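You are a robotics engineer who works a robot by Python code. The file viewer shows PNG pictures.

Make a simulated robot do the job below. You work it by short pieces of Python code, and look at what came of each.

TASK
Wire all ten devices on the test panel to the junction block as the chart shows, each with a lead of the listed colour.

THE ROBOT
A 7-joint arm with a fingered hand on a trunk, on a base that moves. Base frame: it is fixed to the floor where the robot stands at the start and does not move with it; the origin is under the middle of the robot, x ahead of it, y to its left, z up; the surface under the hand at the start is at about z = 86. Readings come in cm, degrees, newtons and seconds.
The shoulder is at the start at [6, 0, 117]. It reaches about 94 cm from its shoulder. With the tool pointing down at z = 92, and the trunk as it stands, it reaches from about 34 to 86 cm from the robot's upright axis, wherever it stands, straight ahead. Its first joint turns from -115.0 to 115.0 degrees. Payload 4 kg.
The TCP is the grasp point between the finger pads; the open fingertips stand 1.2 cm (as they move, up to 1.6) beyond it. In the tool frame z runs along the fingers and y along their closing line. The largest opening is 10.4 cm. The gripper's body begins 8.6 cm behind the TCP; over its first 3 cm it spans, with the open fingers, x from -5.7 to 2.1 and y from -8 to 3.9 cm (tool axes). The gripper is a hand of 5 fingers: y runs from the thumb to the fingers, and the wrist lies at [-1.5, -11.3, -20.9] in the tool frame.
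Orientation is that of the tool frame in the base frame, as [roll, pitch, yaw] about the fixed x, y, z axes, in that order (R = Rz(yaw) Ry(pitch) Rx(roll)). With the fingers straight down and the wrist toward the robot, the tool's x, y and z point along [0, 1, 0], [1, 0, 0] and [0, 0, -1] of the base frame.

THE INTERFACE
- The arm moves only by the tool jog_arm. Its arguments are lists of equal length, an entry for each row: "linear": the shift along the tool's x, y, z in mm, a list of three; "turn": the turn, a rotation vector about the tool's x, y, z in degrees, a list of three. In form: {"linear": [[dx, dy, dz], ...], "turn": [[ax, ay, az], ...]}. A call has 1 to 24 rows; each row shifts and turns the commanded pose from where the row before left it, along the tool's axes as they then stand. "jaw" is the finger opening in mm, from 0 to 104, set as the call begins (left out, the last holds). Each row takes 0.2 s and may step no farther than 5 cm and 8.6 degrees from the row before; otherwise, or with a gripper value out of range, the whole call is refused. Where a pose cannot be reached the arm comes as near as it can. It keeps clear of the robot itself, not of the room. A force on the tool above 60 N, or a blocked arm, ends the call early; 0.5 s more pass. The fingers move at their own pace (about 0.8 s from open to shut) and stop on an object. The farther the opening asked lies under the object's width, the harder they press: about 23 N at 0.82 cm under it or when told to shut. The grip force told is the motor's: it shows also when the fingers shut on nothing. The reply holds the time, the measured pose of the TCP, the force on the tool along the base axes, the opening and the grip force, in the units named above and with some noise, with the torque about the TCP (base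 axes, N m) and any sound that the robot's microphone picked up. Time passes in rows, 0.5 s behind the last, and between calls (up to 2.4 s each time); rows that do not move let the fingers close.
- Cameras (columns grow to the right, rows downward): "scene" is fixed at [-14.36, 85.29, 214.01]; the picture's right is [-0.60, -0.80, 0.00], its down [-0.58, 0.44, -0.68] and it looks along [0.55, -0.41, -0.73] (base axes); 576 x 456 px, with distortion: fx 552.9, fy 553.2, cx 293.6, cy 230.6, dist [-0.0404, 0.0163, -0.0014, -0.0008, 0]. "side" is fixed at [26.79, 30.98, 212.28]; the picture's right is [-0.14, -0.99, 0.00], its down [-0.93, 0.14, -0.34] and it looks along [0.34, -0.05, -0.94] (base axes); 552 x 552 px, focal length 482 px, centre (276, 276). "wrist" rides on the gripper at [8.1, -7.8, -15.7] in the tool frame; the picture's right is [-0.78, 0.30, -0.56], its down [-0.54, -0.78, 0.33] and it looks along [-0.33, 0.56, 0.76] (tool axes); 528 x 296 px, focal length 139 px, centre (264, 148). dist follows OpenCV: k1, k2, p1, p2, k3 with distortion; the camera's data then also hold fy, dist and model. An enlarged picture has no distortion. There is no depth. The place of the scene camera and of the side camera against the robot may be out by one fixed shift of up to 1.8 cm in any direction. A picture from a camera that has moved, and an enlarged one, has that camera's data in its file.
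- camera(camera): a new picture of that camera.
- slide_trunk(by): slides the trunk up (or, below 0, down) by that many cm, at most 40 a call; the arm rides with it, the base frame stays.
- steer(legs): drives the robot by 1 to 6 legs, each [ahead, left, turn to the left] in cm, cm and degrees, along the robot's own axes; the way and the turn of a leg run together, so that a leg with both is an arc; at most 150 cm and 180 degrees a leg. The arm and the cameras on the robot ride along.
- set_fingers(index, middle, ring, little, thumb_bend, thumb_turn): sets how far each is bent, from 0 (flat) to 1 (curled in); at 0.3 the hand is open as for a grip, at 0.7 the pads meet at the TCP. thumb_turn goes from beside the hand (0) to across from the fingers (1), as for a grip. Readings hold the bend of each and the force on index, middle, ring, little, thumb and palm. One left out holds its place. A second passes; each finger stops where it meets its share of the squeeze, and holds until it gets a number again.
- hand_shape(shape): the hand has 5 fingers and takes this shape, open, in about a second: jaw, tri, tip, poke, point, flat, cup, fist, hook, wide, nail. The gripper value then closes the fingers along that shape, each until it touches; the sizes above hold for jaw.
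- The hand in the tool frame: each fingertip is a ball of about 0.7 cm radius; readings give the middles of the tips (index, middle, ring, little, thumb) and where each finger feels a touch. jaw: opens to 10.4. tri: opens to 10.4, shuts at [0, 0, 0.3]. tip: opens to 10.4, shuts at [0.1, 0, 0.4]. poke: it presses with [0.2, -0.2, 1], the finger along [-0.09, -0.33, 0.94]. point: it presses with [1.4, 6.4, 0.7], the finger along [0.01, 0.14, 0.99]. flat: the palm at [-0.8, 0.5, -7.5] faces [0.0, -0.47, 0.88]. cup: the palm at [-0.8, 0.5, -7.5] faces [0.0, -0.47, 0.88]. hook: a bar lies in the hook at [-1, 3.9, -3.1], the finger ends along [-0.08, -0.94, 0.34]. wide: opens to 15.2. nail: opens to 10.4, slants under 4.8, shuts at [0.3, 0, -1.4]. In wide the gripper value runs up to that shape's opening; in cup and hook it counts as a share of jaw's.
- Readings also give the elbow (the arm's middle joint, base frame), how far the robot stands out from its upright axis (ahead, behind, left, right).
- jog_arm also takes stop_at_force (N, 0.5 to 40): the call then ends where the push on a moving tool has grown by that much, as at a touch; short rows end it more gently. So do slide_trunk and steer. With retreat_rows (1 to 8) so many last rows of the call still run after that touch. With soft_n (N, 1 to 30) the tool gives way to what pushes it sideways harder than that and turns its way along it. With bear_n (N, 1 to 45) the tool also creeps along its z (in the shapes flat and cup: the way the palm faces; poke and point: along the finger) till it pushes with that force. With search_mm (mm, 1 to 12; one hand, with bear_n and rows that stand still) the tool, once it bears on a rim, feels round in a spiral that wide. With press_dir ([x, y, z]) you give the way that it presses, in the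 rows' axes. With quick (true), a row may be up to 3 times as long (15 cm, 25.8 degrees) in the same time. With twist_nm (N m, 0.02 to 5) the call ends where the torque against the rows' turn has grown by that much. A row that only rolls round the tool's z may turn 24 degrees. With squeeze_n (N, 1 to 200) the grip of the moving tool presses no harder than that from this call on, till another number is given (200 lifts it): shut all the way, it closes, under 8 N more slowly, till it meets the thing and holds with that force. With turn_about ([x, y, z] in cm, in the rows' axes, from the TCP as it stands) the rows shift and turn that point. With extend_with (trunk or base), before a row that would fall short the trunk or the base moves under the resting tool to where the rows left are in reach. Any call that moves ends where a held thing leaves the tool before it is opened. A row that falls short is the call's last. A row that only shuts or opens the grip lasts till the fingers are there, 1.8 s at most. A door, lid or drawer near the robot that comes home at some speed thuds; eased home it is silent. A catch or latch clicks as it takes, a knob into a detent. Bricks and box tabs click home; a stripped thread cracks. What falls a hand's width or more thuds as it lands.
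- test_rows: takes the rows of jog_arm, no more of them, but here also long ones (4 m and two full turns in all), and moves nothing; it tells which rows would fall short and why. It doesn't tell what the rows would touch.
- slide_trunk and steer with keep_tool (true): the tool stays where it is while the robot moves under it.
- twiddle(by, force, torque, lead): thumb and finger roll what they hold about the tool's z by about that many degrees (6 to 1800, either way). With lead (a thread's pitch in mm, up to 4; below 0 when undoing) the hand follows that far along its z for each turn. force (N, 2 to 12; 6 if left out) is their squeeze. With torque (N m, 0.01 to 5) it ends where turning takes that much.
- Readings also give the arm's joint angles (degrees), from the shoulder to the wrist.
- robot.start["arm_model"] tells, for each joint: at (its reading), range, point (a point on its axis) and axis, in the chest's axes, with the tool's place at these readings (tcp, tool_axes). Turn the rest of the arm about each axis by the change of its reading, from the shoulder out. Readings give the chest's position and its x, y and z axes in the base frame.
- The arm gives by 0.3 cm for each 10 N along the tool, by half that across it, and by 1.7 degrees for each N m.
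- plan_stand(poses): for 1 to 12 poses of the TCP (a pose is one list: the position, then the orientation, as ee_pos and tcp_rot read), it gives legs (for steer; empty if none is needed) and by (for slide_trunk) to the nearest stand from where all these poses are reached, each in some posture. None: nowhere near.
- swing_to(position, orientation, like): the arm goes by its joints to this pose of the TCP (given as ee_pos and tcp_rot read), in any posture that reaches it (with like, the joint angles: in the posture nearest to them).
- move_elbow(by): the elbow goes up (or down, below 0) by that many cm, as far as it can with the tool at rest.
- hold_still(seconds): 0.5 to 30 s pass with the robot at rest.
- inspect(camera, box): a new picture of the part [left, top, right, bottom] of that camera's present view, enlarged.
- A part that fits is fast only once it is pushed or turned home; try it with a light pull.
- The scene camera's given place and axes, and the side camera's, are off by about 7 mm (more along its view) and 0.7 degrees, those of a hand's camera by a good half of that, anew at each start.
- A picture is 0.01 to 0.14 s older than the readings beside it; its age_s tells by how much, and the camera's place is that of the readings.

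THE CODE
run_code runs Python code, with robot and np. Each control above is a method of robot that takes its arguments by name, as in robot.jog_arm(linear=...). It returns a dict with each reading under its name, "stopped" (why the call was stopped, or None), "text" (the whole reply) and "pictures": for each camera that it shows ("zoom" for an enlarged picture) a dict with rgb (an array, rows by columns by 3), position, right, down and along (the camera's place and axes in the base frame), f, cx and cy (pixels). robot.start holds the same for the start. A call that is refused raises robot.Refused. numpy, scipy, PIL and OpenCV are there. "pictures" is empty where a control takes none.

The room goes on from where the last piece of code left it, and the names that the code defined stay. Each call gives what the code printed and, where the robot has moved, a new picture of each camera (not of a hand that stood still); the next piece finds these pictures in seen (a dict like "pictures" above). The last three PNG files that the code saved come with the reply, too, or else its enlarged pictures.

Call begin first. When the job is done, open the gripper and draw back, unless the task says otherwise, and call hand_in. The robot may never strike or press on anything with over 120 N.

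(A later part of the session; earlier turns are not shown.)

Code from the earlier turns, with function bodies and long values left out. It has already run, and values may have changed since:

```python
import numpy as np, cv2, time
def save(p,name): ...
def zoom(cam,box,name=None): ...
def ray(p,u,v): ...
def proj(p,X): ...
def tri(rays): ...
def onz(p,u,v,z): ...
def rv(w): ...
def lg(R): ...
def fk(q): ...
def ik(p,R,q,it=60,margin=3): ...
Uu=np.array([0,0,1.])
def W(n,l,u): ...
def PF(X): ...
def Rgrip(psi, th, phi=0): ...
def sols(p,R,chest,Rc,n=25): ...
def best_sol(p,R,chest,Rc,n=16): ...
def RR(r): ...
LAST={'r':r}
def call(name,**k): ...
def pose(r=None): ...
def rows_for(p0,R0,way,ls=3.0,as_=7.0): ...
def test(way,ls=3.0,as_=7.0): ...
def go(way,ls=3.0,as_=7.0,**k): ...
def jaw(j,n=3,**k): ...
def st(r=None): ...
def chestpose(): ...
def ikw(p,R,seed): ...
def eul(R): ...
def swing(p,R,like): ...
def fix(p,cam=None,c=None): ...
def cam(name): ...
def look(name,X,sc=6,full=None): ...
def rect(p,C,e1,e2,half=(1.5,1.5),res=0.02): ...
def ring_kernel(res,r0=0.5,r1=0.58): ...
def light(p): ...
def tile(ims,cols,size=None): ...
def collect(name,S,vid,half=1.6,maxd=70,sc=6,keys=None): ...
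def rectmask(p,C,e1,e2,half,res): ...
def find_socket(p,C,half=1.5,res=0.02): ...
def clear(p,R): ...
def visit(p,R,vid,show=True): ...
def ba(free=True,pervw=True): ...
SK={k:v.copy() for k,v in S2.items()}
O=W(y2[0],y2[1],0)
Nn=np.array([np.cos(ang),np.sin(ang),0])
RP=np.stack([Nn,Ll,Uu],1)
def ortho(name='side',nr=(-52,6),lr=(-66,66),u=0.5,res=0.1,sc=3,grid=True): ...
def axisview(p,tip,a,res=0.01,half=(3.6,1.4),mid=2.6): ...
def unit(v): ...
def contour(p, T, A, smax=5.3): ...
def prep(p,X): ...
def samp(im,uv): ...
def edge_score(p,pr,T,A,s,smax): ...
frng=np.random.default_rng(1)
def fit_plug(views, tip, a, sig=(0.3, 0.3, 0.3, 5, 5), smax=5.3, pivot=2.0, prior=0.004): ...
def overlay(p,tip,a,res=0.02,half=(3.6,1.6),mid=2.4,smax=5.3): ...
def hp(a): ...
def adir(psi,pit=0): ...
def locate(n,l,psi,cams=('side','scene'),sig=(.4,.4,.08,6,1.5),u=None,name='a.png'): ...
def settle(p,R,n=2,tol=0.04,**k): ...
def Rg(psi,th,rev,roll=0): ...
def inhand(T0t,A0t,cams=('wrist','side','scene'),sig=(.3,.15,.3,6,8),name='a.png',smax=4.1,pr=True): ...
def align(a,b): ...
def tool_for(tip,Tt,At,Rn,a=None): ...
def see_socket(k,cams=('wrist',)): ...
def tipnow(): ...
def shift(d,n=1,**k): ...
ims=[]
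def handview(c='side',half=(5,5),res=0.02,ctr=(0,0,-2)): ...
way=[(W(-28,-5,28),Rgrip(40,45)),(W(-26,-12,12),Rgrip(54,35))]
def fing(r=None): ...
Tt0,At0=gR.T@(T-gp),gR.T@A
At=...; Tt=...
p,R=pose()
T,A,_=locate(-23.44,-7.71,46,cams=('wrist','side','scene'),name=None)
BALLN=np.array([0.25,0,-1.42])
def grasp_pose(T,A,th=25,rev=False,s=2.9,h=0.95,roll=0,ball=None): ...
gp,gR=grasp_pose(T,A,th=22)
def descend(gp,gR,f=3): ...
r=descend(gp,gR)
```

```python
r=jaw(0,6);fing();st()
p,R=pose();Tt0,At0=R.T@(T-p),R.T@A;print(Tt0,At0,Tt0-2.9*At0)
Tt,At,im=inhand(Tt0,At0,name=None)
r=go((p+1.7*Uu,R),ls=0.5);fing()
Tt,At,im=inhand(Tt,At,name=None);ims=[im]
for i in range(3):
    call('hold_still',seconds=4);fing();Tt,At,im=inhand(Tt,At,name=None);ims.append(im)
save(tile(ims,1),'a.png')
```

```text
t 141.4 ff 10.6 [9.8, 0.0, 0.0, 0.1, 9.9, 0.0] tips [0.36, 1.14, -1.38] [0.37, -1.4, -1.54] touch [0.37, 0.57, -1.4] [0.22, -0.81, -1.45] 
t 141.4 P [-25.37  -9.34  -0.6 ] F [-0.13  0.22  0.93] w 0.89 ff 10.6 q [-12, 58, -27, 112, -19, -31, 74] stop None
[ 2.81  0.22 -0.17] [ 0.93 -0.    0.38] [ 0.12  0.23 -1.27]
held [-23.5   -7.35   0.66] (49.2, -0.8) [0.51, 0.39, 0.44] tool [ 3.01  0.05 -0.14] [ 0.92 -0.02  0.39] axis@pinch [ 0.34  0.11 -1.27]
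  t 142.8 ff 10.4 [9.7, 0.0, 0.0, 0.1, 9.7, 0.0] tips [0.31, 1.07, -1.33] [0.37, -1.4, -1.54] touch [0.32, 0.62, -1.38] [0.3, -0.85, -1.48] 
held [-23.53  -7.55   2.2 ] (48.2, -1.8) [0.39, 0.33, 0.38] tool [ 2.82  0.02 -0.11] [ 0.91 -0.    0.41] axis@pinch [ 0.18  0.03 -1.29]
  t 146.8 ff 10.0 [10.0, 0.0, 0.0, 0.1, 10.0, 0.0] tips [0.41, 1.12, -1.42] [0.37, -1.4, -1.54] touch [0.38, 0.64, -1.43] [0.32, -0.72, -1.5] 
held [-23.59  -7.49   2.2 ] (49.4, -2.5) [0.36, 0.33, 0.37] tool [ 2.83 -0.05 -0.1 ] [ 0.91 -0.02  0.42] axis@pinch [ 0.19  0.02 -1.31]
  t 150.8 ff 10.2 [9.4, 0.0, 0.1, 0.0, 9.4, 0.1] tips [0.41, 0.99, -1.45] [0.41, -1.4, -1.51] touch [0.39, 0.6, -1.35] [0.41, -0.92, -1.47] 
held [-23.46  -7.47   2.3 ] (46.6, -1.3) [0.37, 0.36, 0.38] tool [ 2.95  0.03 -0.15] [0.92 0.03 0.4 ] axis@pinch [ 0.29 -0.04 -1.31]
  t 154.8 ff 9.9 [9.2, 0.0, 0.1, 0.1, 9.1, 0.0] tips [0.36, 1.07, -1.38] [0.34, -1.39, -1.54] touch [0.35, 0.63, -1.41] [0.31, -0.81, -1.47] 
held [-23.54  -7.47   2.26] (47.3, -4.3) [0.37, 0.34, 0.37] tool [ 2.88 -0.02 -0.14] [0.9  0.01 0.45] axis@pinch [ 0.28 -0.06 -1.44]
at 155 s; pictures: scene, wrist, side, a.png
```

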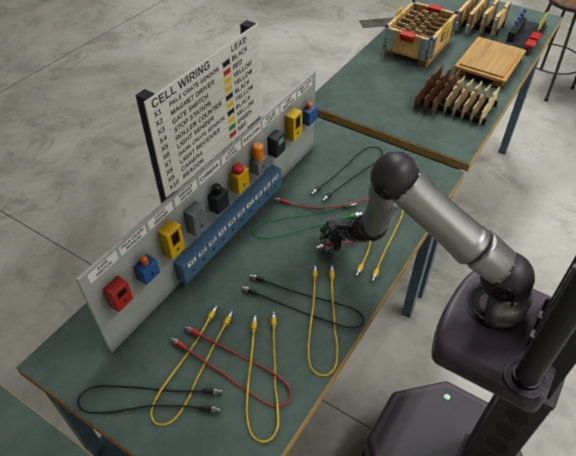

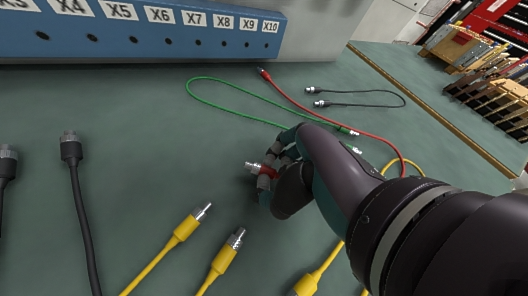

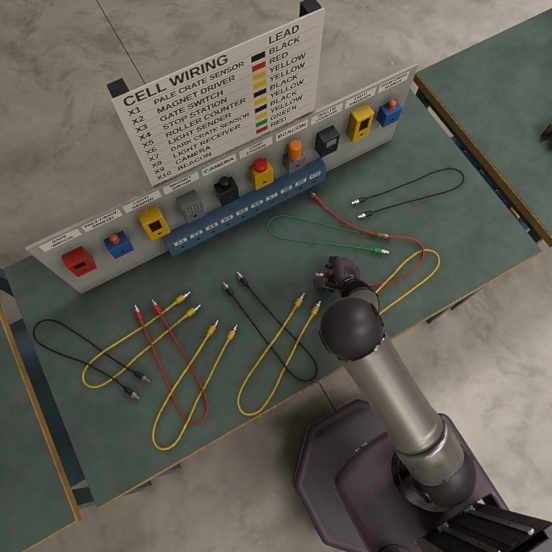

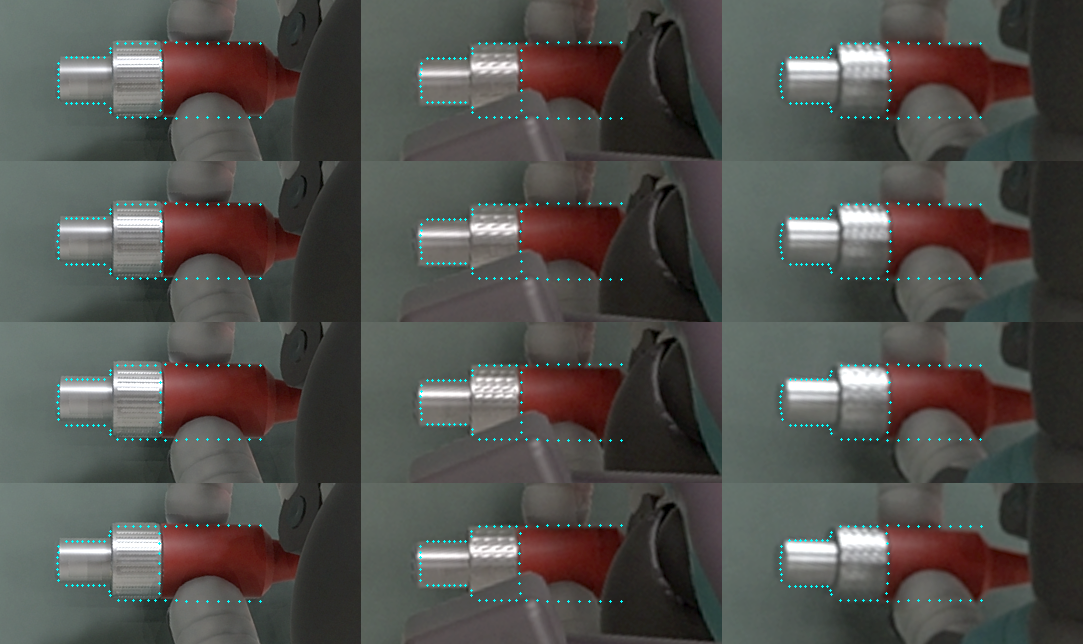

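```python
p,R=pose();go((p-1.5*Uu,R),ls=0.5);jaw(27);p,R=pose();go((p+3*Uu,R),ls=1);st()
T,A,_=locate(-23.5,-7.5,48,cams=('wrist','side','scene'),name=None)
for th in (30,35):
    gp,gR=grasp_pose(T,A,th=th,s=3.2,h=0.9)
    go((gp+1.6*Uu,gR));settle(gp+1.6*Uu,gR)
    r=descend(gp,gR);st();print(th,PF(gp),r['finger forces'],r.get('touch'),r['fingertips'],r['bend'])
    if th==30: im=look('scene',T-4*A,6)['rgb']
    else: save(tile([im,look('scene',T-4*A,6)['rgb']],2),'b.png')
    p,R=pose();go((p+2*Uu,R),ls=1)
Zs=fix(zoom('side',[100,60,220,200]),'side');Zc=fix(zoom('scene',[130,80,270,220]),'scene')
save(tile([Zs['rgb'],Zc['rgb']],2),'a.png')
```

```text
t 158.8 P [-25.38  -9.48   2.54] F [ 0.91 -0.14 -0.7 ] w 2.71 ff 0.0 q [-11, 52, -27, 115, -22, -27, 74] stop None
plug [-23.44  -7.49   0.64] (45.8, -0.2) [0.53, 0.21, 0.43]
STOPPED stopped in row 9: the force on the tool changed by as much as was asked; the commanded pose now lies on the row's line, as far along as the tool got
off target 0.54 0.5
t 163.4 P [-25.35  -9.44  -0.52] F [ 0.43 -0.27  0.3 ] w 2.71 ff 0.0 q [-7, 58, -24, 114, -18, -39, 76] stop stopped in row 9: the force on the tool changed by as much as was asked; the commanded pose now lies on the row's line, as far along as the tool got
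30 [-25.33  -9.43  -0.45] [0.0, 0.0, 0.0, 0.0, 0.2, 0.0] None [[0.18, 2.09, -1.36], [-0.91, -0.38, -4.77], [-2.48, -0.71, -5.5], [-3.65, -0.76, -6.17], [0.18, -2.17, -1.52]] [0.71, 0.93, 0.95, 0.96, 0.5, 1.0]
STOPPED stopped in row 9: the force on the tool changed by as much as was asked; the commanded pose now lies on the row's line, as far along as the tool got
off target 0.65 0.3
t 168.8 P [-25.2   -9.45  -0.37] F [0.33 0.3  1.5 ] w 2.7 ff 0.1 q [-4, 59, -22, 115, -19, -44, 76] stop stopped in row 9: the force on the tool changed by as much as was asked; the commanded pose now lies on the row's line, as far along as the tool got
35 [-25.25  -9.34  -0.41] [0.0, 0.0, 0.1, 0.1, 0.1, 0.0] None [[0.18, 2.09, -1.36], [-0.91, -0.38, -4.77], [-2.54, -0.73, -5.45], [-3.58, -0.83, -6.19], [0.18, -2.17, -1.52]] [0.71, 0.93, 0.95, 0.96, 0.5, 1.0]
at 170 s; pictures: scene, wrist, side, b.png, a.png
```

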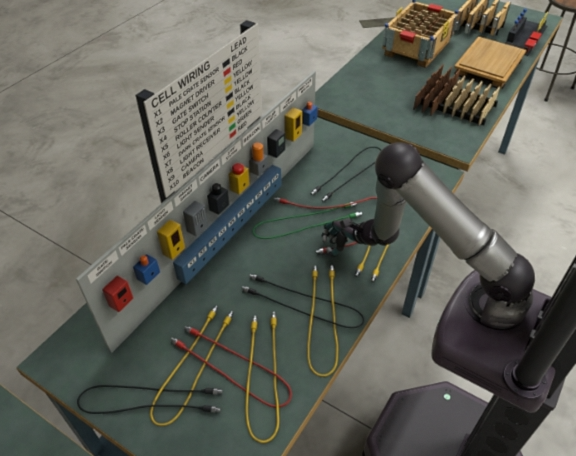

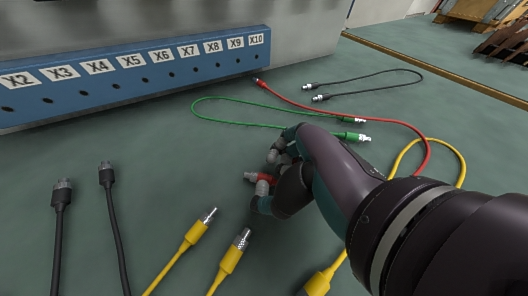

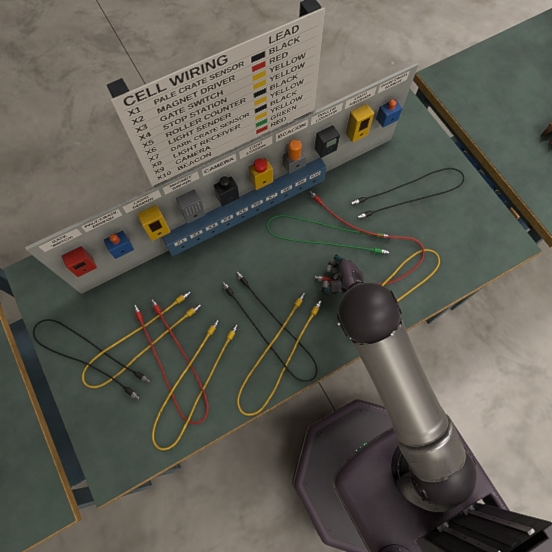

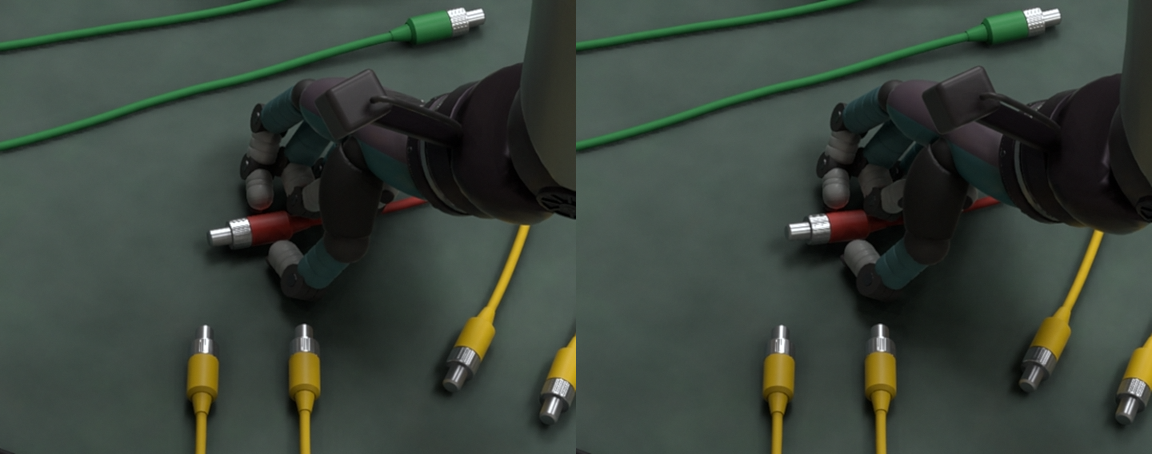

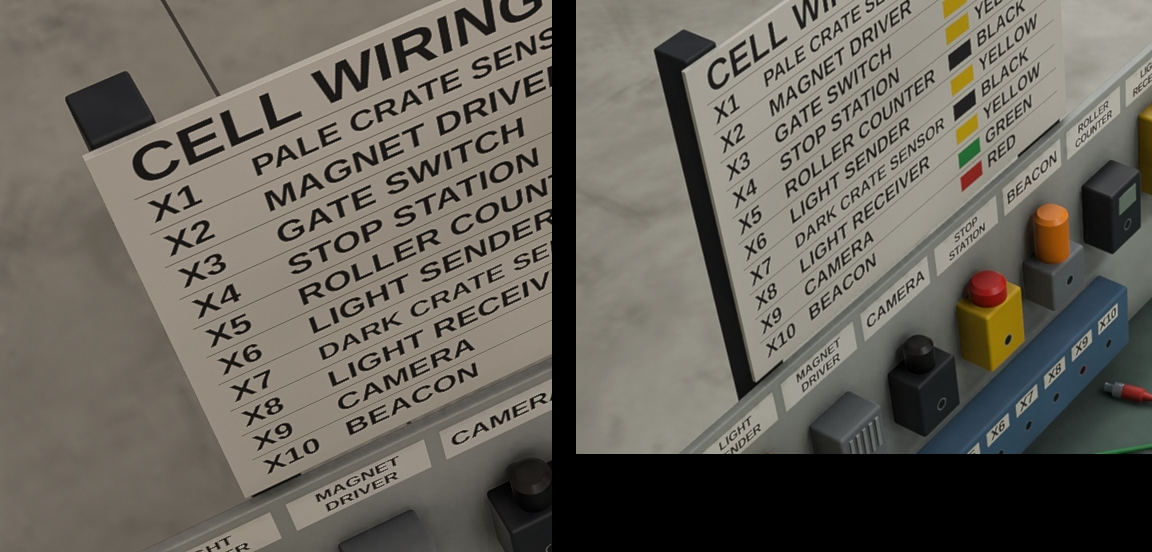

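```python
print('chart',[PF(tri([ray(Zs,*a),ray(Zc,*b)])[0]) for a,b in(((83,156),(107,70)),((247,497),(176,382)))])
p,R=pose();go((p+5*Uu,R));st()
r=robot.camera(camera='wrist');print(r.keys());
rs=[robot.camera(camera='wrist') for i in range(5)]
for r in rs:
    w=r['pictures']['wrist']
    if 'ee_pos' in r:
        p,R=pose(r);print(r['t'],p,r['tcp_rot'],R.T@(w['position']-p),R.T@w['along'])
    else: print(w['position'],w['along'])
P=[];
for i in range(6):
    r=call('hold_still',seconds=0.5);P.append(np.r_[PF(r['ee_pos']),r['tcp_rot']])
print(np.array(P))
for d in ([0,0,.1],[0,0,.1],[0,0,.1],[0,0,-.1],[0,0,-.1],[0,0,-.1],[0,.1,0],[0,.1,0],[0,-.1,0],[0,-.1,0],[.1,0,0],[.1,0,0],[-.1,0,0],[-.1,0,0]):
    r=shift(d);print(d,PF(r['ee_pos']),r['t'])
```

```text
chart [array([ 4.28, 20.93, 59.68]), array([ 4.55, 20.88, 31.21])]
t 171.1 P [-25.16  -9.32   6.77] F [-0.24 -0.34 -0.5 ] w 2.7 ff 0.1 q [-3, 46, -22, 119, -25, -36, 78] stop None
dict_keys(['stopped', 'text', 'taken', 'pictures'])
[ 59.84  13.37 110.14] [ 0.57 -0.07 -0.82]
[ 59.84  13.37 110.14] [ 0.57 -0.07 -0.82]
[ 59.84  13.37 110.14] [ 0.57 -0.07 -0.82]
[ 59.84  13.37 110.14] [ 0.57 -0.07 -0.82]
[ 59.84  13.37 110.14] [ 0.57 -0.07 -0.82]
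[[ -25.16   -9.32    6.79 -179.9   -35.     66.4 ]
 [ -25.16   -9.33    6.78 -179.9   -35.     66.4 ]
 [ -25.16   -9.33    6.78 -179.9   -35.     66.4 ]
 [ -25.16   -9.33    6.78 -179.9   -35.     66.4 ]
 [ -25.16   -9.33    6.78 -179.9   -35.     66.4 ]
 [ -25.16   -9.33    6.78 -179.9   -35.     66.4 ]]
[0, 0, 0.1] [-25.16  -9.33   6.78] 174.4
[0, 0, 0.1] [-25.44  -9.27   7.02] 175.0
[0, 0, 0.1] [-25.32  -9.35   6.98] 175.6
[0, 0, -0.1] [-25.28  -9.26   6.85] 176.2
[0, 0, -0.1] [-25.16  -9.31   6.79] 176.8
[0, 0, -0.1] [-25.28  -9.3    6.61] 177.1
[0, 0.1, 0] [-25.28  -9.22   6.67] 177.7
[0, 0.1, 0] [-25.33  -9.01   6.55] 178.3
[0, -0.1, 0] [-25.36  -9.24   6.7 ] 179.0
[0, -0.1, 0] [-25.24  -9.32   6.67] 179.6
[0.1, 0, 0] [-25.23  -9.25   6.61] 180.1
[0.1, 0, 0] [-25.21  -9.29   6.6 ] 180.5
[-0.1, 0, 0] [-25.25  -9.32   6.65] 181.0
[-0.1, 0, 0] [-25.39  -9.29   6.63] 181.4
at 181 s; pictures: scene, wrist, side
```

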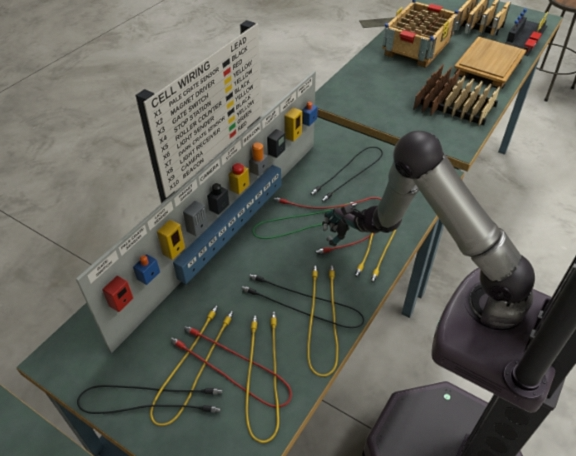

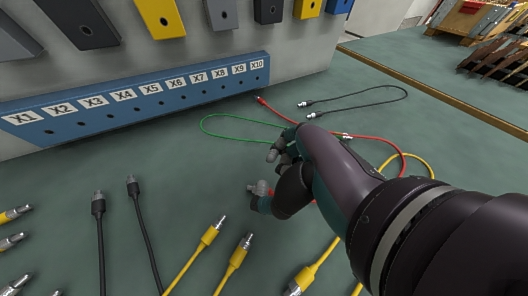

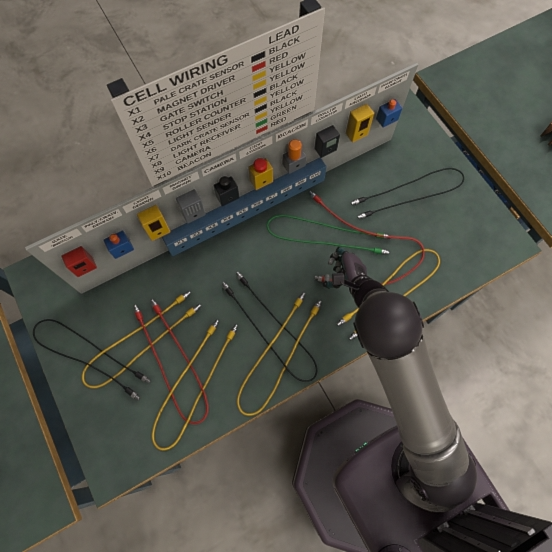

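```python
class Halt(Exception): pass
def go(way,ls=3.0,as_=7.0,ok=False,**k):
    if isinstance(way,tuple): way=[way]
    p,R=pose();lin,turn=rows_for(p,R,way,ls,as_)
    for i in range(0,len(lin),24):
        r=call('jog_arm',linear=lin[i:i+24],turn=turn[i:i+24],**k)
        if r['stopped']:
            if ok: return r
            st();raise Halt(r['stopped'])
    p,R=pose();e=np.linalg.norm(p-way[-1][0]);ea=np.degrees(np.linalg.norm(lg(R.T@way[-1][1])))
    if (e>0.7 or ea>3) and not ok: st();raise Halt('off target %.2f %.1f'%(e,ea))
    return r
HP=[((8.4,-8.4,-16.5),2.5),((-1.5,-11.3,-20.9),6.0),((-1.5,-6.5,-14.5),4.5),((1.2,3,-7.5),1.2),((0,-4,-5),1.6),((0,-3.5,-1.5),0.9),((0.5,4,-3.5),0.9),((-4.2,2,-5),0.8),((-4.8,0,-10),1.0)]
HPp=np.array([h[0] for h in HP],float);HPr=np.array([h[1] for h in HP])
def clear(p,R):
    X=PF(p+HPp@R.T)
    return round(float((X[:,2]-HPr).min()),1),round(float((np.where(X[:,2]-HPr<28,0,3.3)-X[:,0]-HPr).min()),1)
def checked(way):
    t=test(way)
    if not t.startswith('every row'): raise Halt(t)
    p,R=pose();lin,turn=rows_for(p,R,way,2,5);cs=[]
    for d,w in zip(lin,turn):
        p=p+R@np.array(d)/10;R=R@rv(np.radians(w));cs.append(clear(p,R))
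    cs=np.array(cs).min(0)
    if cs[0]<-0.4 or cs[1]<0.3: raise Halt('clearance %s'%cs)
    return way
def refit(T,A,cams=('wrist','side','scene'),sig=(.3,.3,.06,5,1.5),smax=5.3,thr=0.33,views=None,pivot=2.0):
    vs=views or [v for v in (look(c,T-2.2*A,6) for c in cams) if v is not None]
    T1,A1,s=fit_plug(vs,T,A,sig,smax,pivot)
    good=[v for v,x in zip(vs,s) if x>=thr]
    if good and len(good)<len(vs): T1,A1,_=fit_plug(good,T,A,sig,smax,pivot)
    return T1,A1,dict(zip([v['cam'] for v in vs],s)),tile([overlay(v,T1,A1,smax=smax) for v in vs],3)
G={}
def hover(T,A,th=32,rev=False,s=3.1,via=None):
    gp,gR=grasp_pose(T,A,th=th,rev=rev,s=s,h=0.9)
    go(checked((via or [])+[(gp+7*Uu,gR),(gp+2.2*Uu,gR)]),jaw=27);call('hold_still',seconds=0.5)
    T0=T.copy();T0[2]=O[2]+0.64
    T,A,sc,im=refit(T0,adir(hp(A)[0]));print('plug',PF(T),hp(A),sc)
    G.update(T=T,A=A,th=th,rev=rev,s=s,hov=(gp+2.2*Uu,gR));return im
def grab(lift=3.0):
    T,A=G['T'],G['A'];gp,gR=grasp_pose(T,A,th=G['th'],rev=G['rev'],s=G['s'],h=0.9)
    go((gp+0.9*Uu,gR),ls=0.7,stop_at_force=6)
    r=go((gp-0.6*Uu,gR),ls=0.2,stop_at_force=3,ok=True);dz=(pose()[0]-gp)[2]
    r=shift([0,0,-0.08]);print('down',round(dz,2),r['finger forces'],r.get('touch'))
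    if dz>0.35: raise Halt('stopped high')
    r=jaw(0,5);fing()
    p,R=pose();G['Tt'],G['At']=R.T@(T-p),R.T@A
    shift([0,0,lift],int(np.ceil(lift/0.6)));fing()
    return held()
def held(cams=('wrist','side','scene'),sig=(.25,.15,.2,5,6)):
    p,R=pose();T,A,sc,im=refit(p+R@G['Tt'],R@G['At'],cams,sig,4.1,0.3,pivot=G['s'])
    G['Tt'],G['At']=R.T@(T-p),R.T@A;print('held',PF(T),hp(A),sc,'tool',G['Tt'],G['At'],'pinch',G['Tt']-G['s']*G['At'])
    return im
o=ortho(nr=(-12,4),lr=(-30,-12),res=0.04,sc=5);save(o,'a.png')
```

```text
at 181 s; pictures: a.png
```

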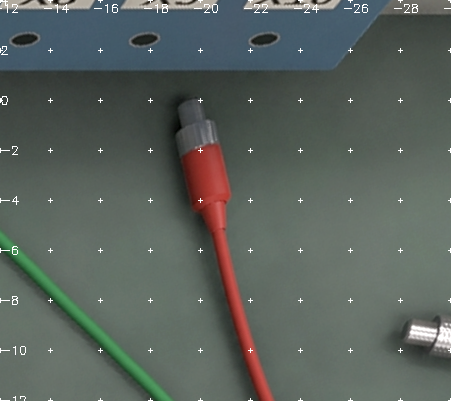

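```python
T,A,_=locate(0.05,-19.5,11,name=None)
im1=hover(T,A,via=[(W(-15,-18,9),Rg(20,32,False))])
im2=grab(lift=0.8)
shift([-4,0,0.5],4);shift([-1,0,4],3);st();fing()
im3=held()
save(tile([im1,im2,im3],1),'a.png')
```

```text
plug [ -0.21 -19.5    0.67] (13.3, 0.2) [0.47, 0.46]
plug [ -0.21 -19.49   0.7 ] (12.8, 0.7) {'wrist': 0.57, 'side': 0.17, 'scene': 0.35}
down 0.01 [0.0, 1.4, 0.1, 0.0, 0.1, 0.0] [None, [-0.68, 0.25, -2.42], None, None, None]
  t 190.8 ff 22.9 [22.8, 0.0, 0.1, 0.0, 23.1, 0.0] tips [0.3, 0.97, -1.43] [0.34, -1.25, -1.42] touch [0.27, 0.59, -1.41] [0.31, -0.93, -1.51] 
  t 191.6 ff 23.0 [21.7, 0.1, 0.0, 0.1, 21.7, 0.0] tips [0.3, 0.97, -1.43] [0.34, -1.25, -1.42] touch [0.37, 0.64, -1.46] [0.27, -0.98, -1.52] 
held [ -0.33 -19.26   1.71] (15.0, 5.4) {'wrist': 0.51, 'side': 0.38, 'scene': 0.43} tool [ 3.06 -0.29  0.04] [ 0.89 -0.04  0.45] pinch [ 0.29 -0.17 -1.35]
t 194.1 P [ -7.67 -19.91   4.67] F [-0.03  0.76  0.2 ] w 0.81 ff 23.2 q [-11, 68, -36, 76, 2, 5, 92] stop None
  t 194.1 ff 23.2 [21.5, 0.1, 0.0, 0.1, 21.6, 0.1] tips [0.3, 0.97, -1.43] [0.34, -1.25, -1.42] touch [0.38, 0.6, -1.4] [0.38, -0.91, -1.49] 
held [ -5.35 -19.13   6.33] (15.6, 4.2) {'wrist': 0.42, 'side': 0.38, 'scene': 0.41} tool [ 2.95 -0.25 -0.12] [ 0.88 -0.05  0.46] pinch [ 0.21 -0.09 -1.56]
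at 194 s; pictures: scene, wrist, side, a.png
```

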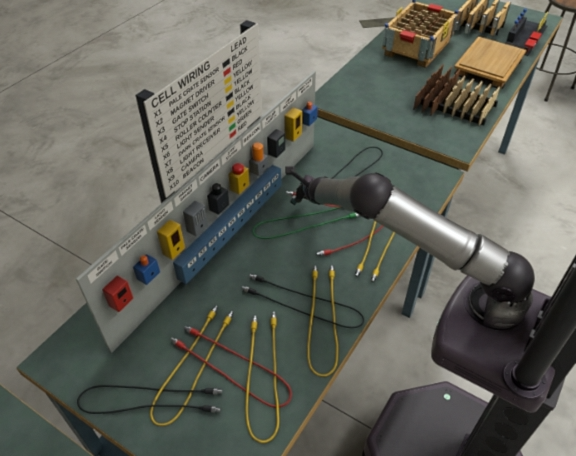

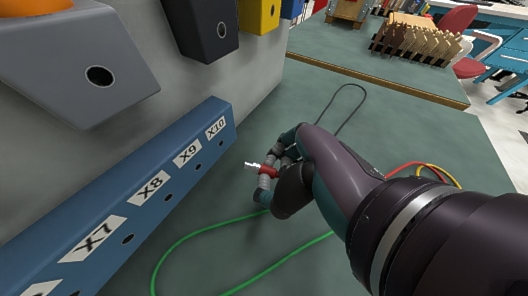

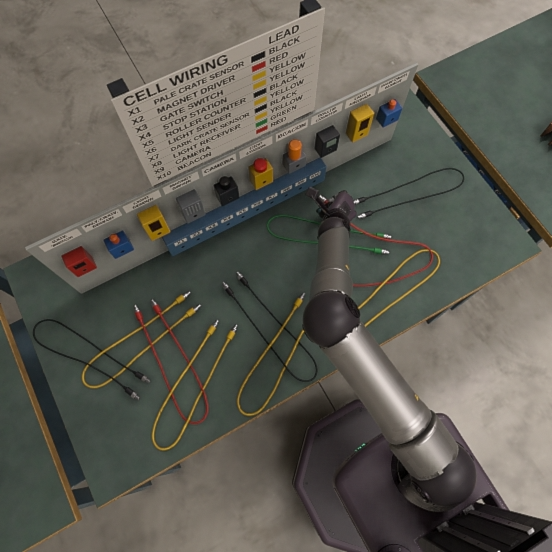

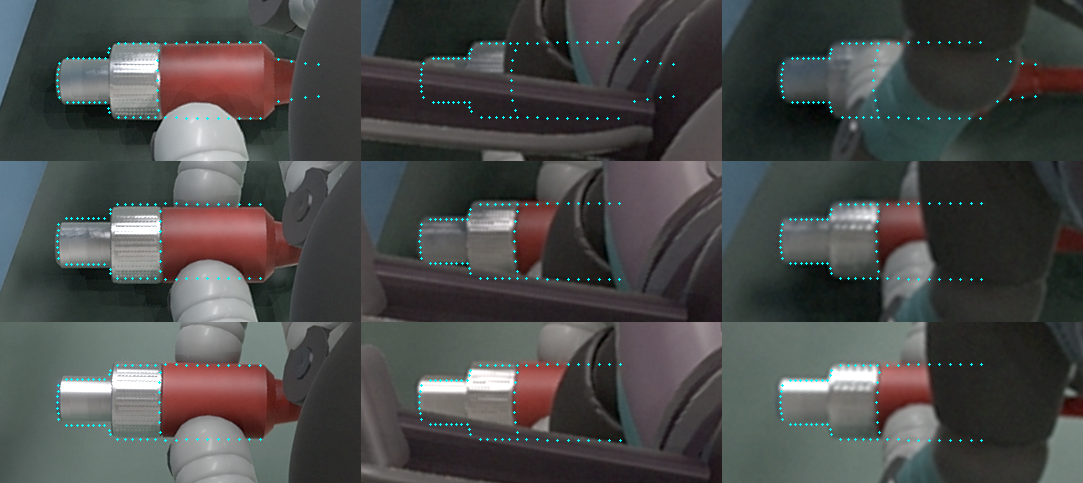

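```python
HP[0]=((8.5,-8.5,-16.6),2.1);HPp=np.array([h[0] for h in HP],float);HPr=np.array([h[1] for h in HP])
def clear(p,R):
    X=PF(p+HPp@R.T);lo=X[:,2]-HPr;hi=X[:,2]+HPr
    wall=np.where((lo>28)|((lo>9)&(hi<16.2)),3.3,0)
    return round(float(lo.min()),1),round(float((wall-X[:,0]-HPr).min()),1)
def ins_pose(k,d,roll):
    return tool_for(SK[k]-d*Nn,G['Tt'],G['At'],Rg(0,G['th'],G['rev'],roll))
def measure(k,cams=('wrist','side','scene'),sig=(.25,.15,.2,4,5),T=None,A=None,fixs=True):
    p,R=pose()
    if T is None: T,A=p+R@G['Tt'],R@G['At']
    vs=[];info={}
    for c in cams:
        v=look(c,T-1.2*A,6)
        if v is None: continue
        if c=='wrist' and fixs:
            X,s,_=find_socket(v,SK[k],1.1)
            if s>0.7:
                d=SK[k]-X;e=unit(SK[k]-v['position']);d=d-(d@e)*e
                v['position']=v['position']+d;info['shift']=(d@RP).round(2).tolist()
        vs.append(v)
    T,A,sc,im=refit(T,A,sig=sig,smax=4.1,thr=0.3,views=vs,pivot=G['s'])
    G['Tt'],G['At']=R.T@(T-p),R.T@A;G['Tw'],G['Aw']=T,A
    print('meas',k,(T-SK[k])@RP,hp(A),sc,info,'tool',G['Tt'],G['At'])
    return im
def nudge(dtip,dR,tip,n=2,**k):
    p,R=pose();dp=dtip+(dR-np.eye(3))@(p-tip)
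    lin,turn=rows_for(p,R,[(p+dp,dR@R)],max(np.linalg.norm(dp)/n,1e-3)+1e-6,3)
    return call('jog_arm',linear=lin,turn=turn,**k)
def correct(k,d,ang=True):
    T,A=G['Tw'],G['Aw'];dR=align(A,Nn) if ang else np.eye(3)
    r=nudge(SK[k]-d*Nn-T,dR,T);G['Tw'],G['Aw']=SK[k]-d*Nn,dR@A;return r
k='X10'
w=[ins_pose(k,5,-20),ins_pose(k,4,-40),ins_pose(k,1.2,-40)]
print(clear(*ins_pose(k,-1,-40)),test(w+[ins_pose(k,-1.2,-40)]))
go(checked(w),ls=1.5,as_=6);call('hold_still',seconds=0.5);st();fing()
im1=measure(k);correct(k,1.0);call('hold_still',seconds=0.5)
im2=measure(k,T=G['Tw'],A=G['Aw'])
save(tile([im1,im2],1),'a.png')
```

```text
(2.4, 1.2) every row is in reach
fingertips at the last pose, as now bent (base frame): [[94.2, 9.1, 92.2], [90.2, 11.1, 93.9], [88.6, 10.5, 93.6], [87.3, 10.1, 93.4], [93.6, 10.8, 90.8]]
t 197.4 P [ -3.71 -21.77   4.61] F [-0.04 -0.12 -0.35] w 0.8 ff 22.9 q [-24, 107, -83, 45, 2, 46, 129] stop None
  t 197.4 ff 22.9 [21.2, 0.0, 0.1, 0.1, 21.3, 0.0] tips [0.3, 0.97, -1.43] [0.34, -1.25, -1.42] touch [0.45, 0.57, -1.43] [0.28, -0.81, -1.46] 
meas X10 [-1.27 -0.23 -0.06] (-2.5, -0.4) {'wrist': 0.57, 'side': 0.29, 'scene': 0.26} {'shift': [-0.0, -0.05, 0.1]} tool [ 2.73 -0.19  0.02] [ 0.87 -0.02  0.49]
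meas X10 [-0.95  0.15  0.04] (2.5, 0.8) {'wrist': 0.54, 'side': 0.32, 'scene': 0.32} {'shift': [-0.01, 0.01, -0.03]} tool [ 3.01 -0.32 -0.22] [ 0.89 -0.05  0.46]
at 199 s; pictures: scene, wrist, side, a.png
```

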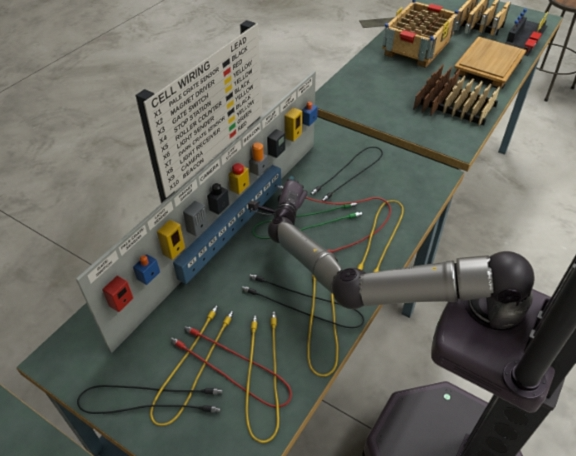

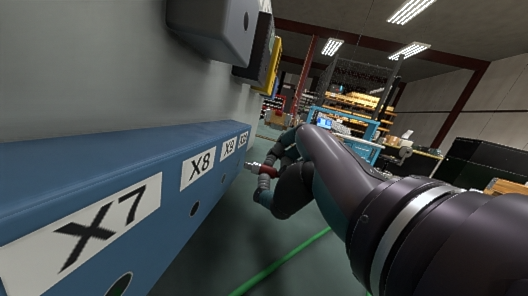

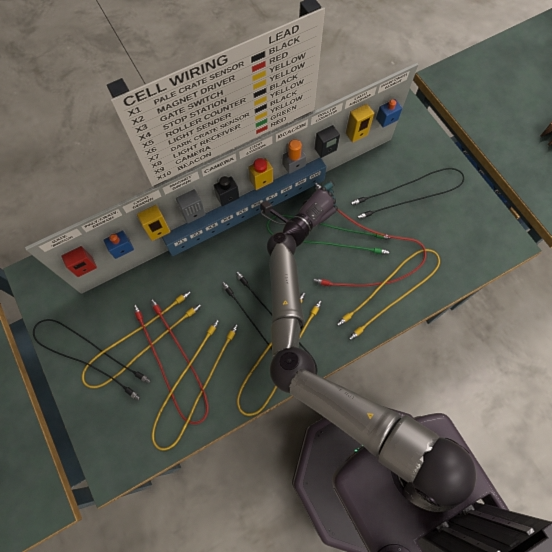

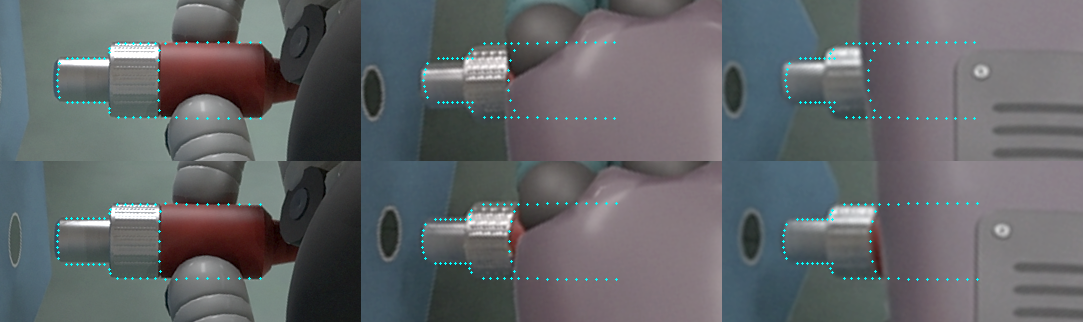

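```python
def fit_plug(views,tip,a,sig=(.3,.3,.3,5,5),smax=5.3,pivot=2.0,prior=0.004):
    a=unit(np.array(a,float));l=unit(np.cross(Uu,a));u=np.cross(a,l);sig=np.array(sig,float)
    prs=[prep(p,tip) for p in views];sm=[p.get('smax',smax) for p in views]
    def mk(x):
        A=unit(a+np.tan(np.radians(x[:,3:4]))*l+np.tan(np.radians(x[:,4:5]))*u)
        return tip-pivot*a+x[:,0:1]*a+x[:,1:2]*l+x[:,2:3]*u+pivot*A,A
    mu=np.zeros(5);Cv=np.diag(sig**2+1e-12)
    for it,s in enumerate([.16]*3+[.09]*4+[.05]*9):
        n=4000 if it==0 else 700
        x=frng.multivariate_normal(mu,Cv,n);T,A=mk(x)
        sc=sum(edge_score(p,pr,T,A,s,m) for p,pr,m in zip(views,prs,sm))/len(views)-prior*((x/(sig+1e-4))**2).sum(1)
        e=x[np.argsort(-sc)[:60]];mu=e.mean(0);Cv=np.cov(e.T)*1.8+np.diag((sig*0.02)**2+1e-12)
    T,A=mk(mu[None]);return T[0],A[0],[round(float(edge_score(p,pr,T,A,.05,m)[0]),2) for p,pr,m in zip(views,prs,sm)]
def refit(T,A,cams=('wrist','side','scene'),sig=(.3,.3,.06,5,1.5),smax=5.3,thr=0.33,views=None,pivot=2.0,fsmax=None):
    vs=views or [v for v in (look(c,T-2.2*A,6) for c in cams) if v is not None]
    for v in vs: v['smax']=smax if (v['cam']=='wrist' or fsmax is None) else fsmax
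    T1,A1,s=fit_plug(vs,T,A,sig,smax,pivot)
    good=[v for v,x in zip(vs,s) if x>=thr]
    if good and len(good)<len(vs): T1,A1,_=fit_plug(good,T,A,sig,smax,pivot)
    return T1,A1,dict(zip([v['cam'] for v in vs],s)),tile([overlay(v,T1,A1,smax=v['smax']) for v in vs],3)
def measure(k,cams=('wrist','side','scene'),sig=(.2,.15,.15,3,4),T=None,A=None,fixs=True,thr=0.3):
    p,R=pose()
    if T is None: T,A=p+R@G['Tt'],R@G['At']
    vs=[];info={}
    for c in cams:
        v=look(c,T-1.2*A,6)
        if v is None: continue
        if c=='wrist' and fixs:
            X,s,_=find_socket(v,SK[k],1.3)
            if s>0.7:
                d=SK[k]-X;e=unit(SK[k]-v['position']);d=d-(d@e)*e
                v['position']=v['position']+d;info['shift']=(d@RP).round(2).tolist()
        vs.append(v)
    T,A,sc,im=refit(T,A,sig=sig,smax=4.1,thr=thr,views=vs,pivot=2.0,fsmax=2.0)
    G['Tt'],G['At']=R.T@(T-p),R.T@A;G['Tw'],G['Aw']=T,A
    print('meas',k,(T-SK[k])@RP,hp(A),sc,info,'tool',G['Tt'],G['At'])
    return im
print('elbow',PF(LAST['r']['elbow']))
ims=[measure(k,T=G['Tw'],A=G['Aw'])]
measure(k,cams=('wrist','side'),T=G['Tw'],A=G['Aw'])
correct(k,0.7);call('hold_still',seconds=0.5)
ims.append(measure(k,T=G['Tw'],A=G['Aw']))
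save(tile(ims,1),'a.png')
```

```text
elbow [-45.28  12.89  20.56]
meas X10 [-0.95  0.16  0.04] (2.3, 0.9) {'wrist': 0.54, 'side': 0.39, 'scene': 0.44} {'shift': [-0.01, 0.01, -0.03]} tool [ 3.01 -0.32 -0.22] [ 0.88 -0.05  0.46]
meas X10 [-0.95  0.15  0.04] (1.9, 0.8) {'wrist': 0.54, 'side': 0.39} {'shift': [-0.01, 0.01, -0.03]} tool [ 3.01 -0.32 -0.22] [ 0.88 -0.04  0.47]
meas X10 [-0.7  -0.03  0.  ] (0.1, -0.2) {'wrist': 0.51, 'side': 0.3, 'scene': 0.29} {'shift': [0.03, -0.05, 0.13]} tool [ 3.07 -0.31 -0.1 ] [ 0.88 -0.05  0.47]
at 200 s; pictures: scene, wrist, side, a.png
```

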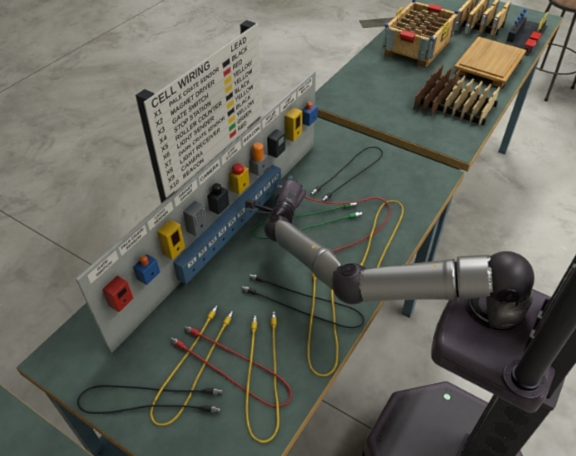

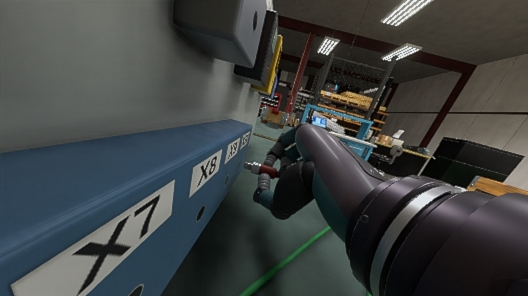

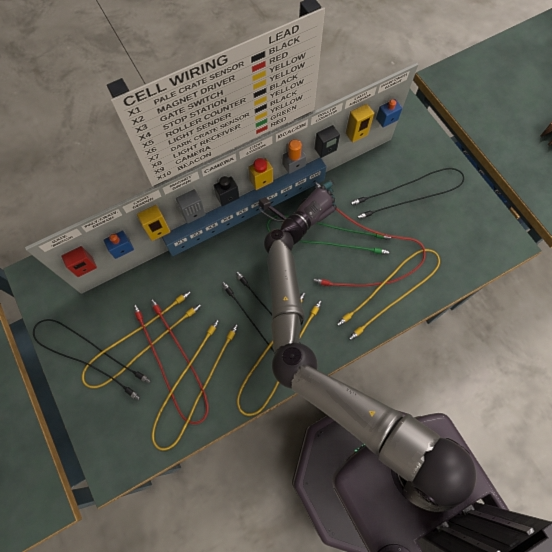

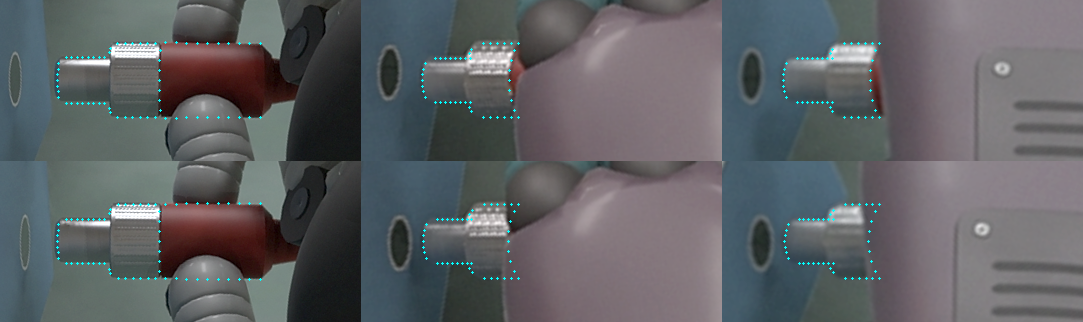

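```python
def step(d,**k):
    p,R=pose();v=(R.T@(RP@np.array(d,float))*10).tolist()
    return call('jog_arm',linear=[v,[0,0,0],[0,0,0],[0,0,0]],turn=[[0,0,0]]*4,**k)
def force(r): return np.array(r.get('mean force',r['wrist_force']))@RP
def sound(r): return [l for l in r['text'].split('\n') if 'sound' in l or 'click' in l or 'thud' in l]
d=-0.7;ims=[]
for i,s in enumerate([0.4]+[0.2]*9):
    r=step([s,0,0]);d+=s;F=force(r)
    print(round(d,2),'tip',(pose()[0]+pose()[1]@G['Tt']-SK[k])@RP,'F',F,r['finger_force'],sound(r),r['stopped'])
    if i%2==0 or F[0]<-12: ims.append(look('wrist',SK[k]-1.5*Nn,6)['rgb'])
    if F[0]<-12 or r['stopped'] or sound(r): break
fing()
ims.append(look('wrist',SK[k]-1.5*Nn,6)['rgb'])
save(tile(ims,3,(400,224)),'a.png')
```

```text
-0.3 tip [-0.15 -0.14 -0.01] F [ 0.19  0.18 -0.22] 23.0 [] None
-0.1 tip [ 0.05 -0.09  0.02] F [ 0.28 -0.17 -0.31] 22.8 [] None
0.1 tip [0.24 0.02 0.03] F [-1.64 -0.24 -0.61] 22.6 [] None
0.3 tip [0.31 0.03 0.03] F [-2.97 -0.39 -0.07] 22.6 [] None
0.5 tip [ 0.53 -0.16  0.09] F [-5.28 -0.08 -0.15] 22.6 [] None
0.7 tip [0.57 0.11 0.02] F [-5.88 -0.5   0.1 ] 22.9 [] None
0.9 tip [ 0.8  -0.04 -0.06] F [-7.73 -0.4  -0.39] 23.5 [] None
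1.1 tip [0.88 0.01 0.  ] F [-11.13   0.11  -0.27] 22.8 [] None
1.3 tip [ 0.92 -0.11  0.13] F [-13.21  -0.59  -0.12] 23.3 [] None
  t 208.4 ff 23.3 [22.0, 0.1, 0.1, 0.0, 23.1, 0.0] tips [0.3, 0.97, -1.43] [0.12, -1.3, -1.66] touch [0.23, 0.61, -1.33] [0.23, -0.8, -1.48]
at 208 s; pictures: scene, wrist, side, a.png
```

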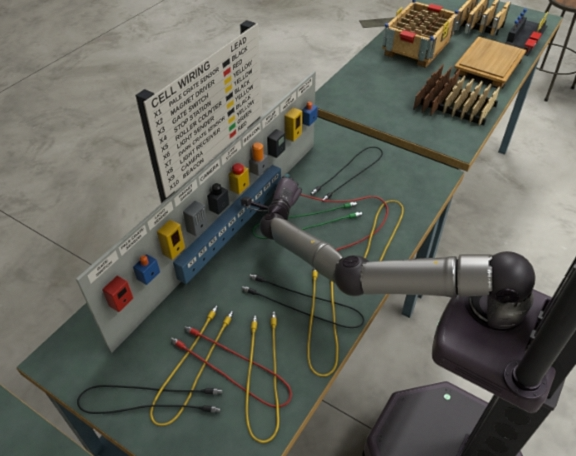

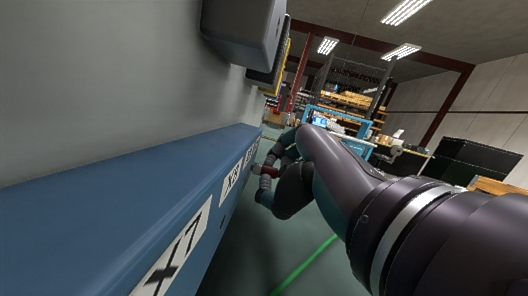

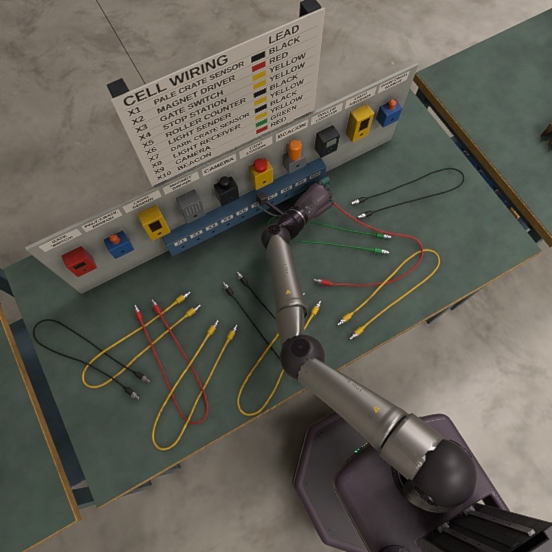

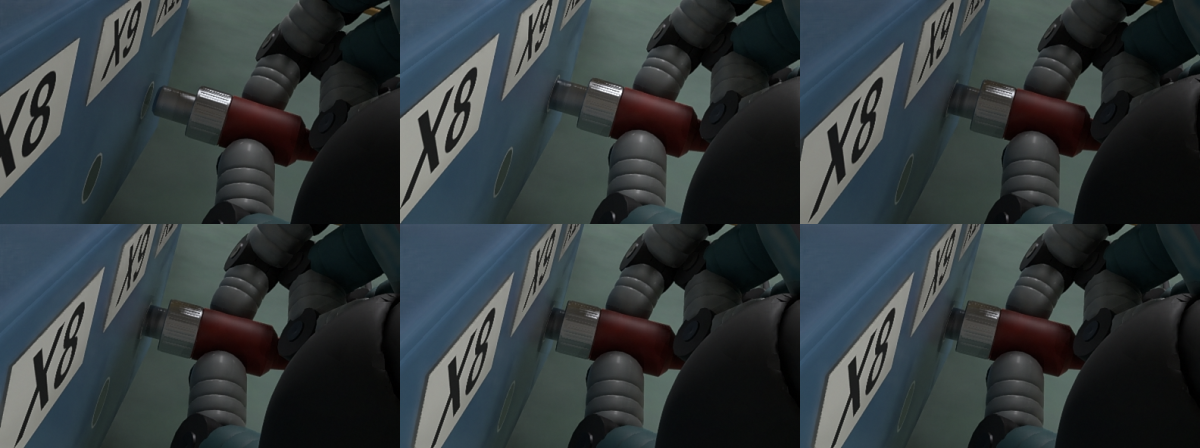

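```python
def depth(k,cams=('wrist',),d0=0.6,show=True,sd=0.3):
    # fit with only the nut and body outline
    vs=[v for v in (look(c,SK[k]-1.5*Nn,6) for c in cams) if v is not None]
    ims=[]
    for v in vs:
        d=unit(SK[k]-v['position']);e2=unit(np.cross(Nn,d))
        im=rect(v,SK[k]-2*Nn,-Nn,e2,(3,1.3),0.015);im=np.clip(255*(im/255.)**0.55*1.1,0,255).astype(np.uint8)
        for j in range(0,5):
            x=int((1+j)/0.015);cv2.line(im,(x,0),(x,22),(255,255,0),1);cv2.line(im,(x,im.shape[0]-22),(x,im.shape[0]),(255,255,0),1)
        ims.append(im)
    return tile(ims,3)
save(depth(k,('wrist','side','scene')),'a.png')
print(LAST['r']['text'])
```

```text
t: 208.4
ee_pos: [94.37, 8.94, 90.67]
tcp_rot: [135.9, -22.5, 38.0]
wrist_force: [-12.9, -5.7, 0.1]
mean force: [-12.12, -5.28, -0.12]
ft_torque: [0.06, -0.15, 0.14]
gripper_width: 0.8
finger_force: 23.3
shape: nail
bend: [0.75, 1.0, 1.0, 1.0, 0.5, 1.0]
finger forces: [22.0, 0.1, 0.1, 0.0, 23.1, 0.0]
fingertips: [[0.3, 0.97, -1.43], [-0.95, -0.23, -5.92], [-2.49, -0.33, -6.52], [-3.73, -0.56, -7.01], [0.12, -1.3, -1.66]]
touch: [[0.23, 0.61, -1.33], -, -, -, [0.23, -0.8, -1.48]]
joint angles: [-18.5, 106.4, -83.5, 35.4, 1.2, 50.0, 128.0]
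elbow: [43.71, 23.31, 107.06]
joints allow a turn about the tool's z of: [20.0, -40.0]
trunk travel left (down, up): [-74.9, 24.1]
robot x, y, heading: [11.87, -0.36, 20.3]
stands out: [81.0, 27.6, 27.6, 27.6]
chest position: [12.04, 0.09, 116.86]
chest axes: [[0.9369, 0.3497, -0.0008], [-0.3497, 0.9369, -0.0008], [0.0004, 0.001, 1.0]]
at 208 s; pictures: a.png
```

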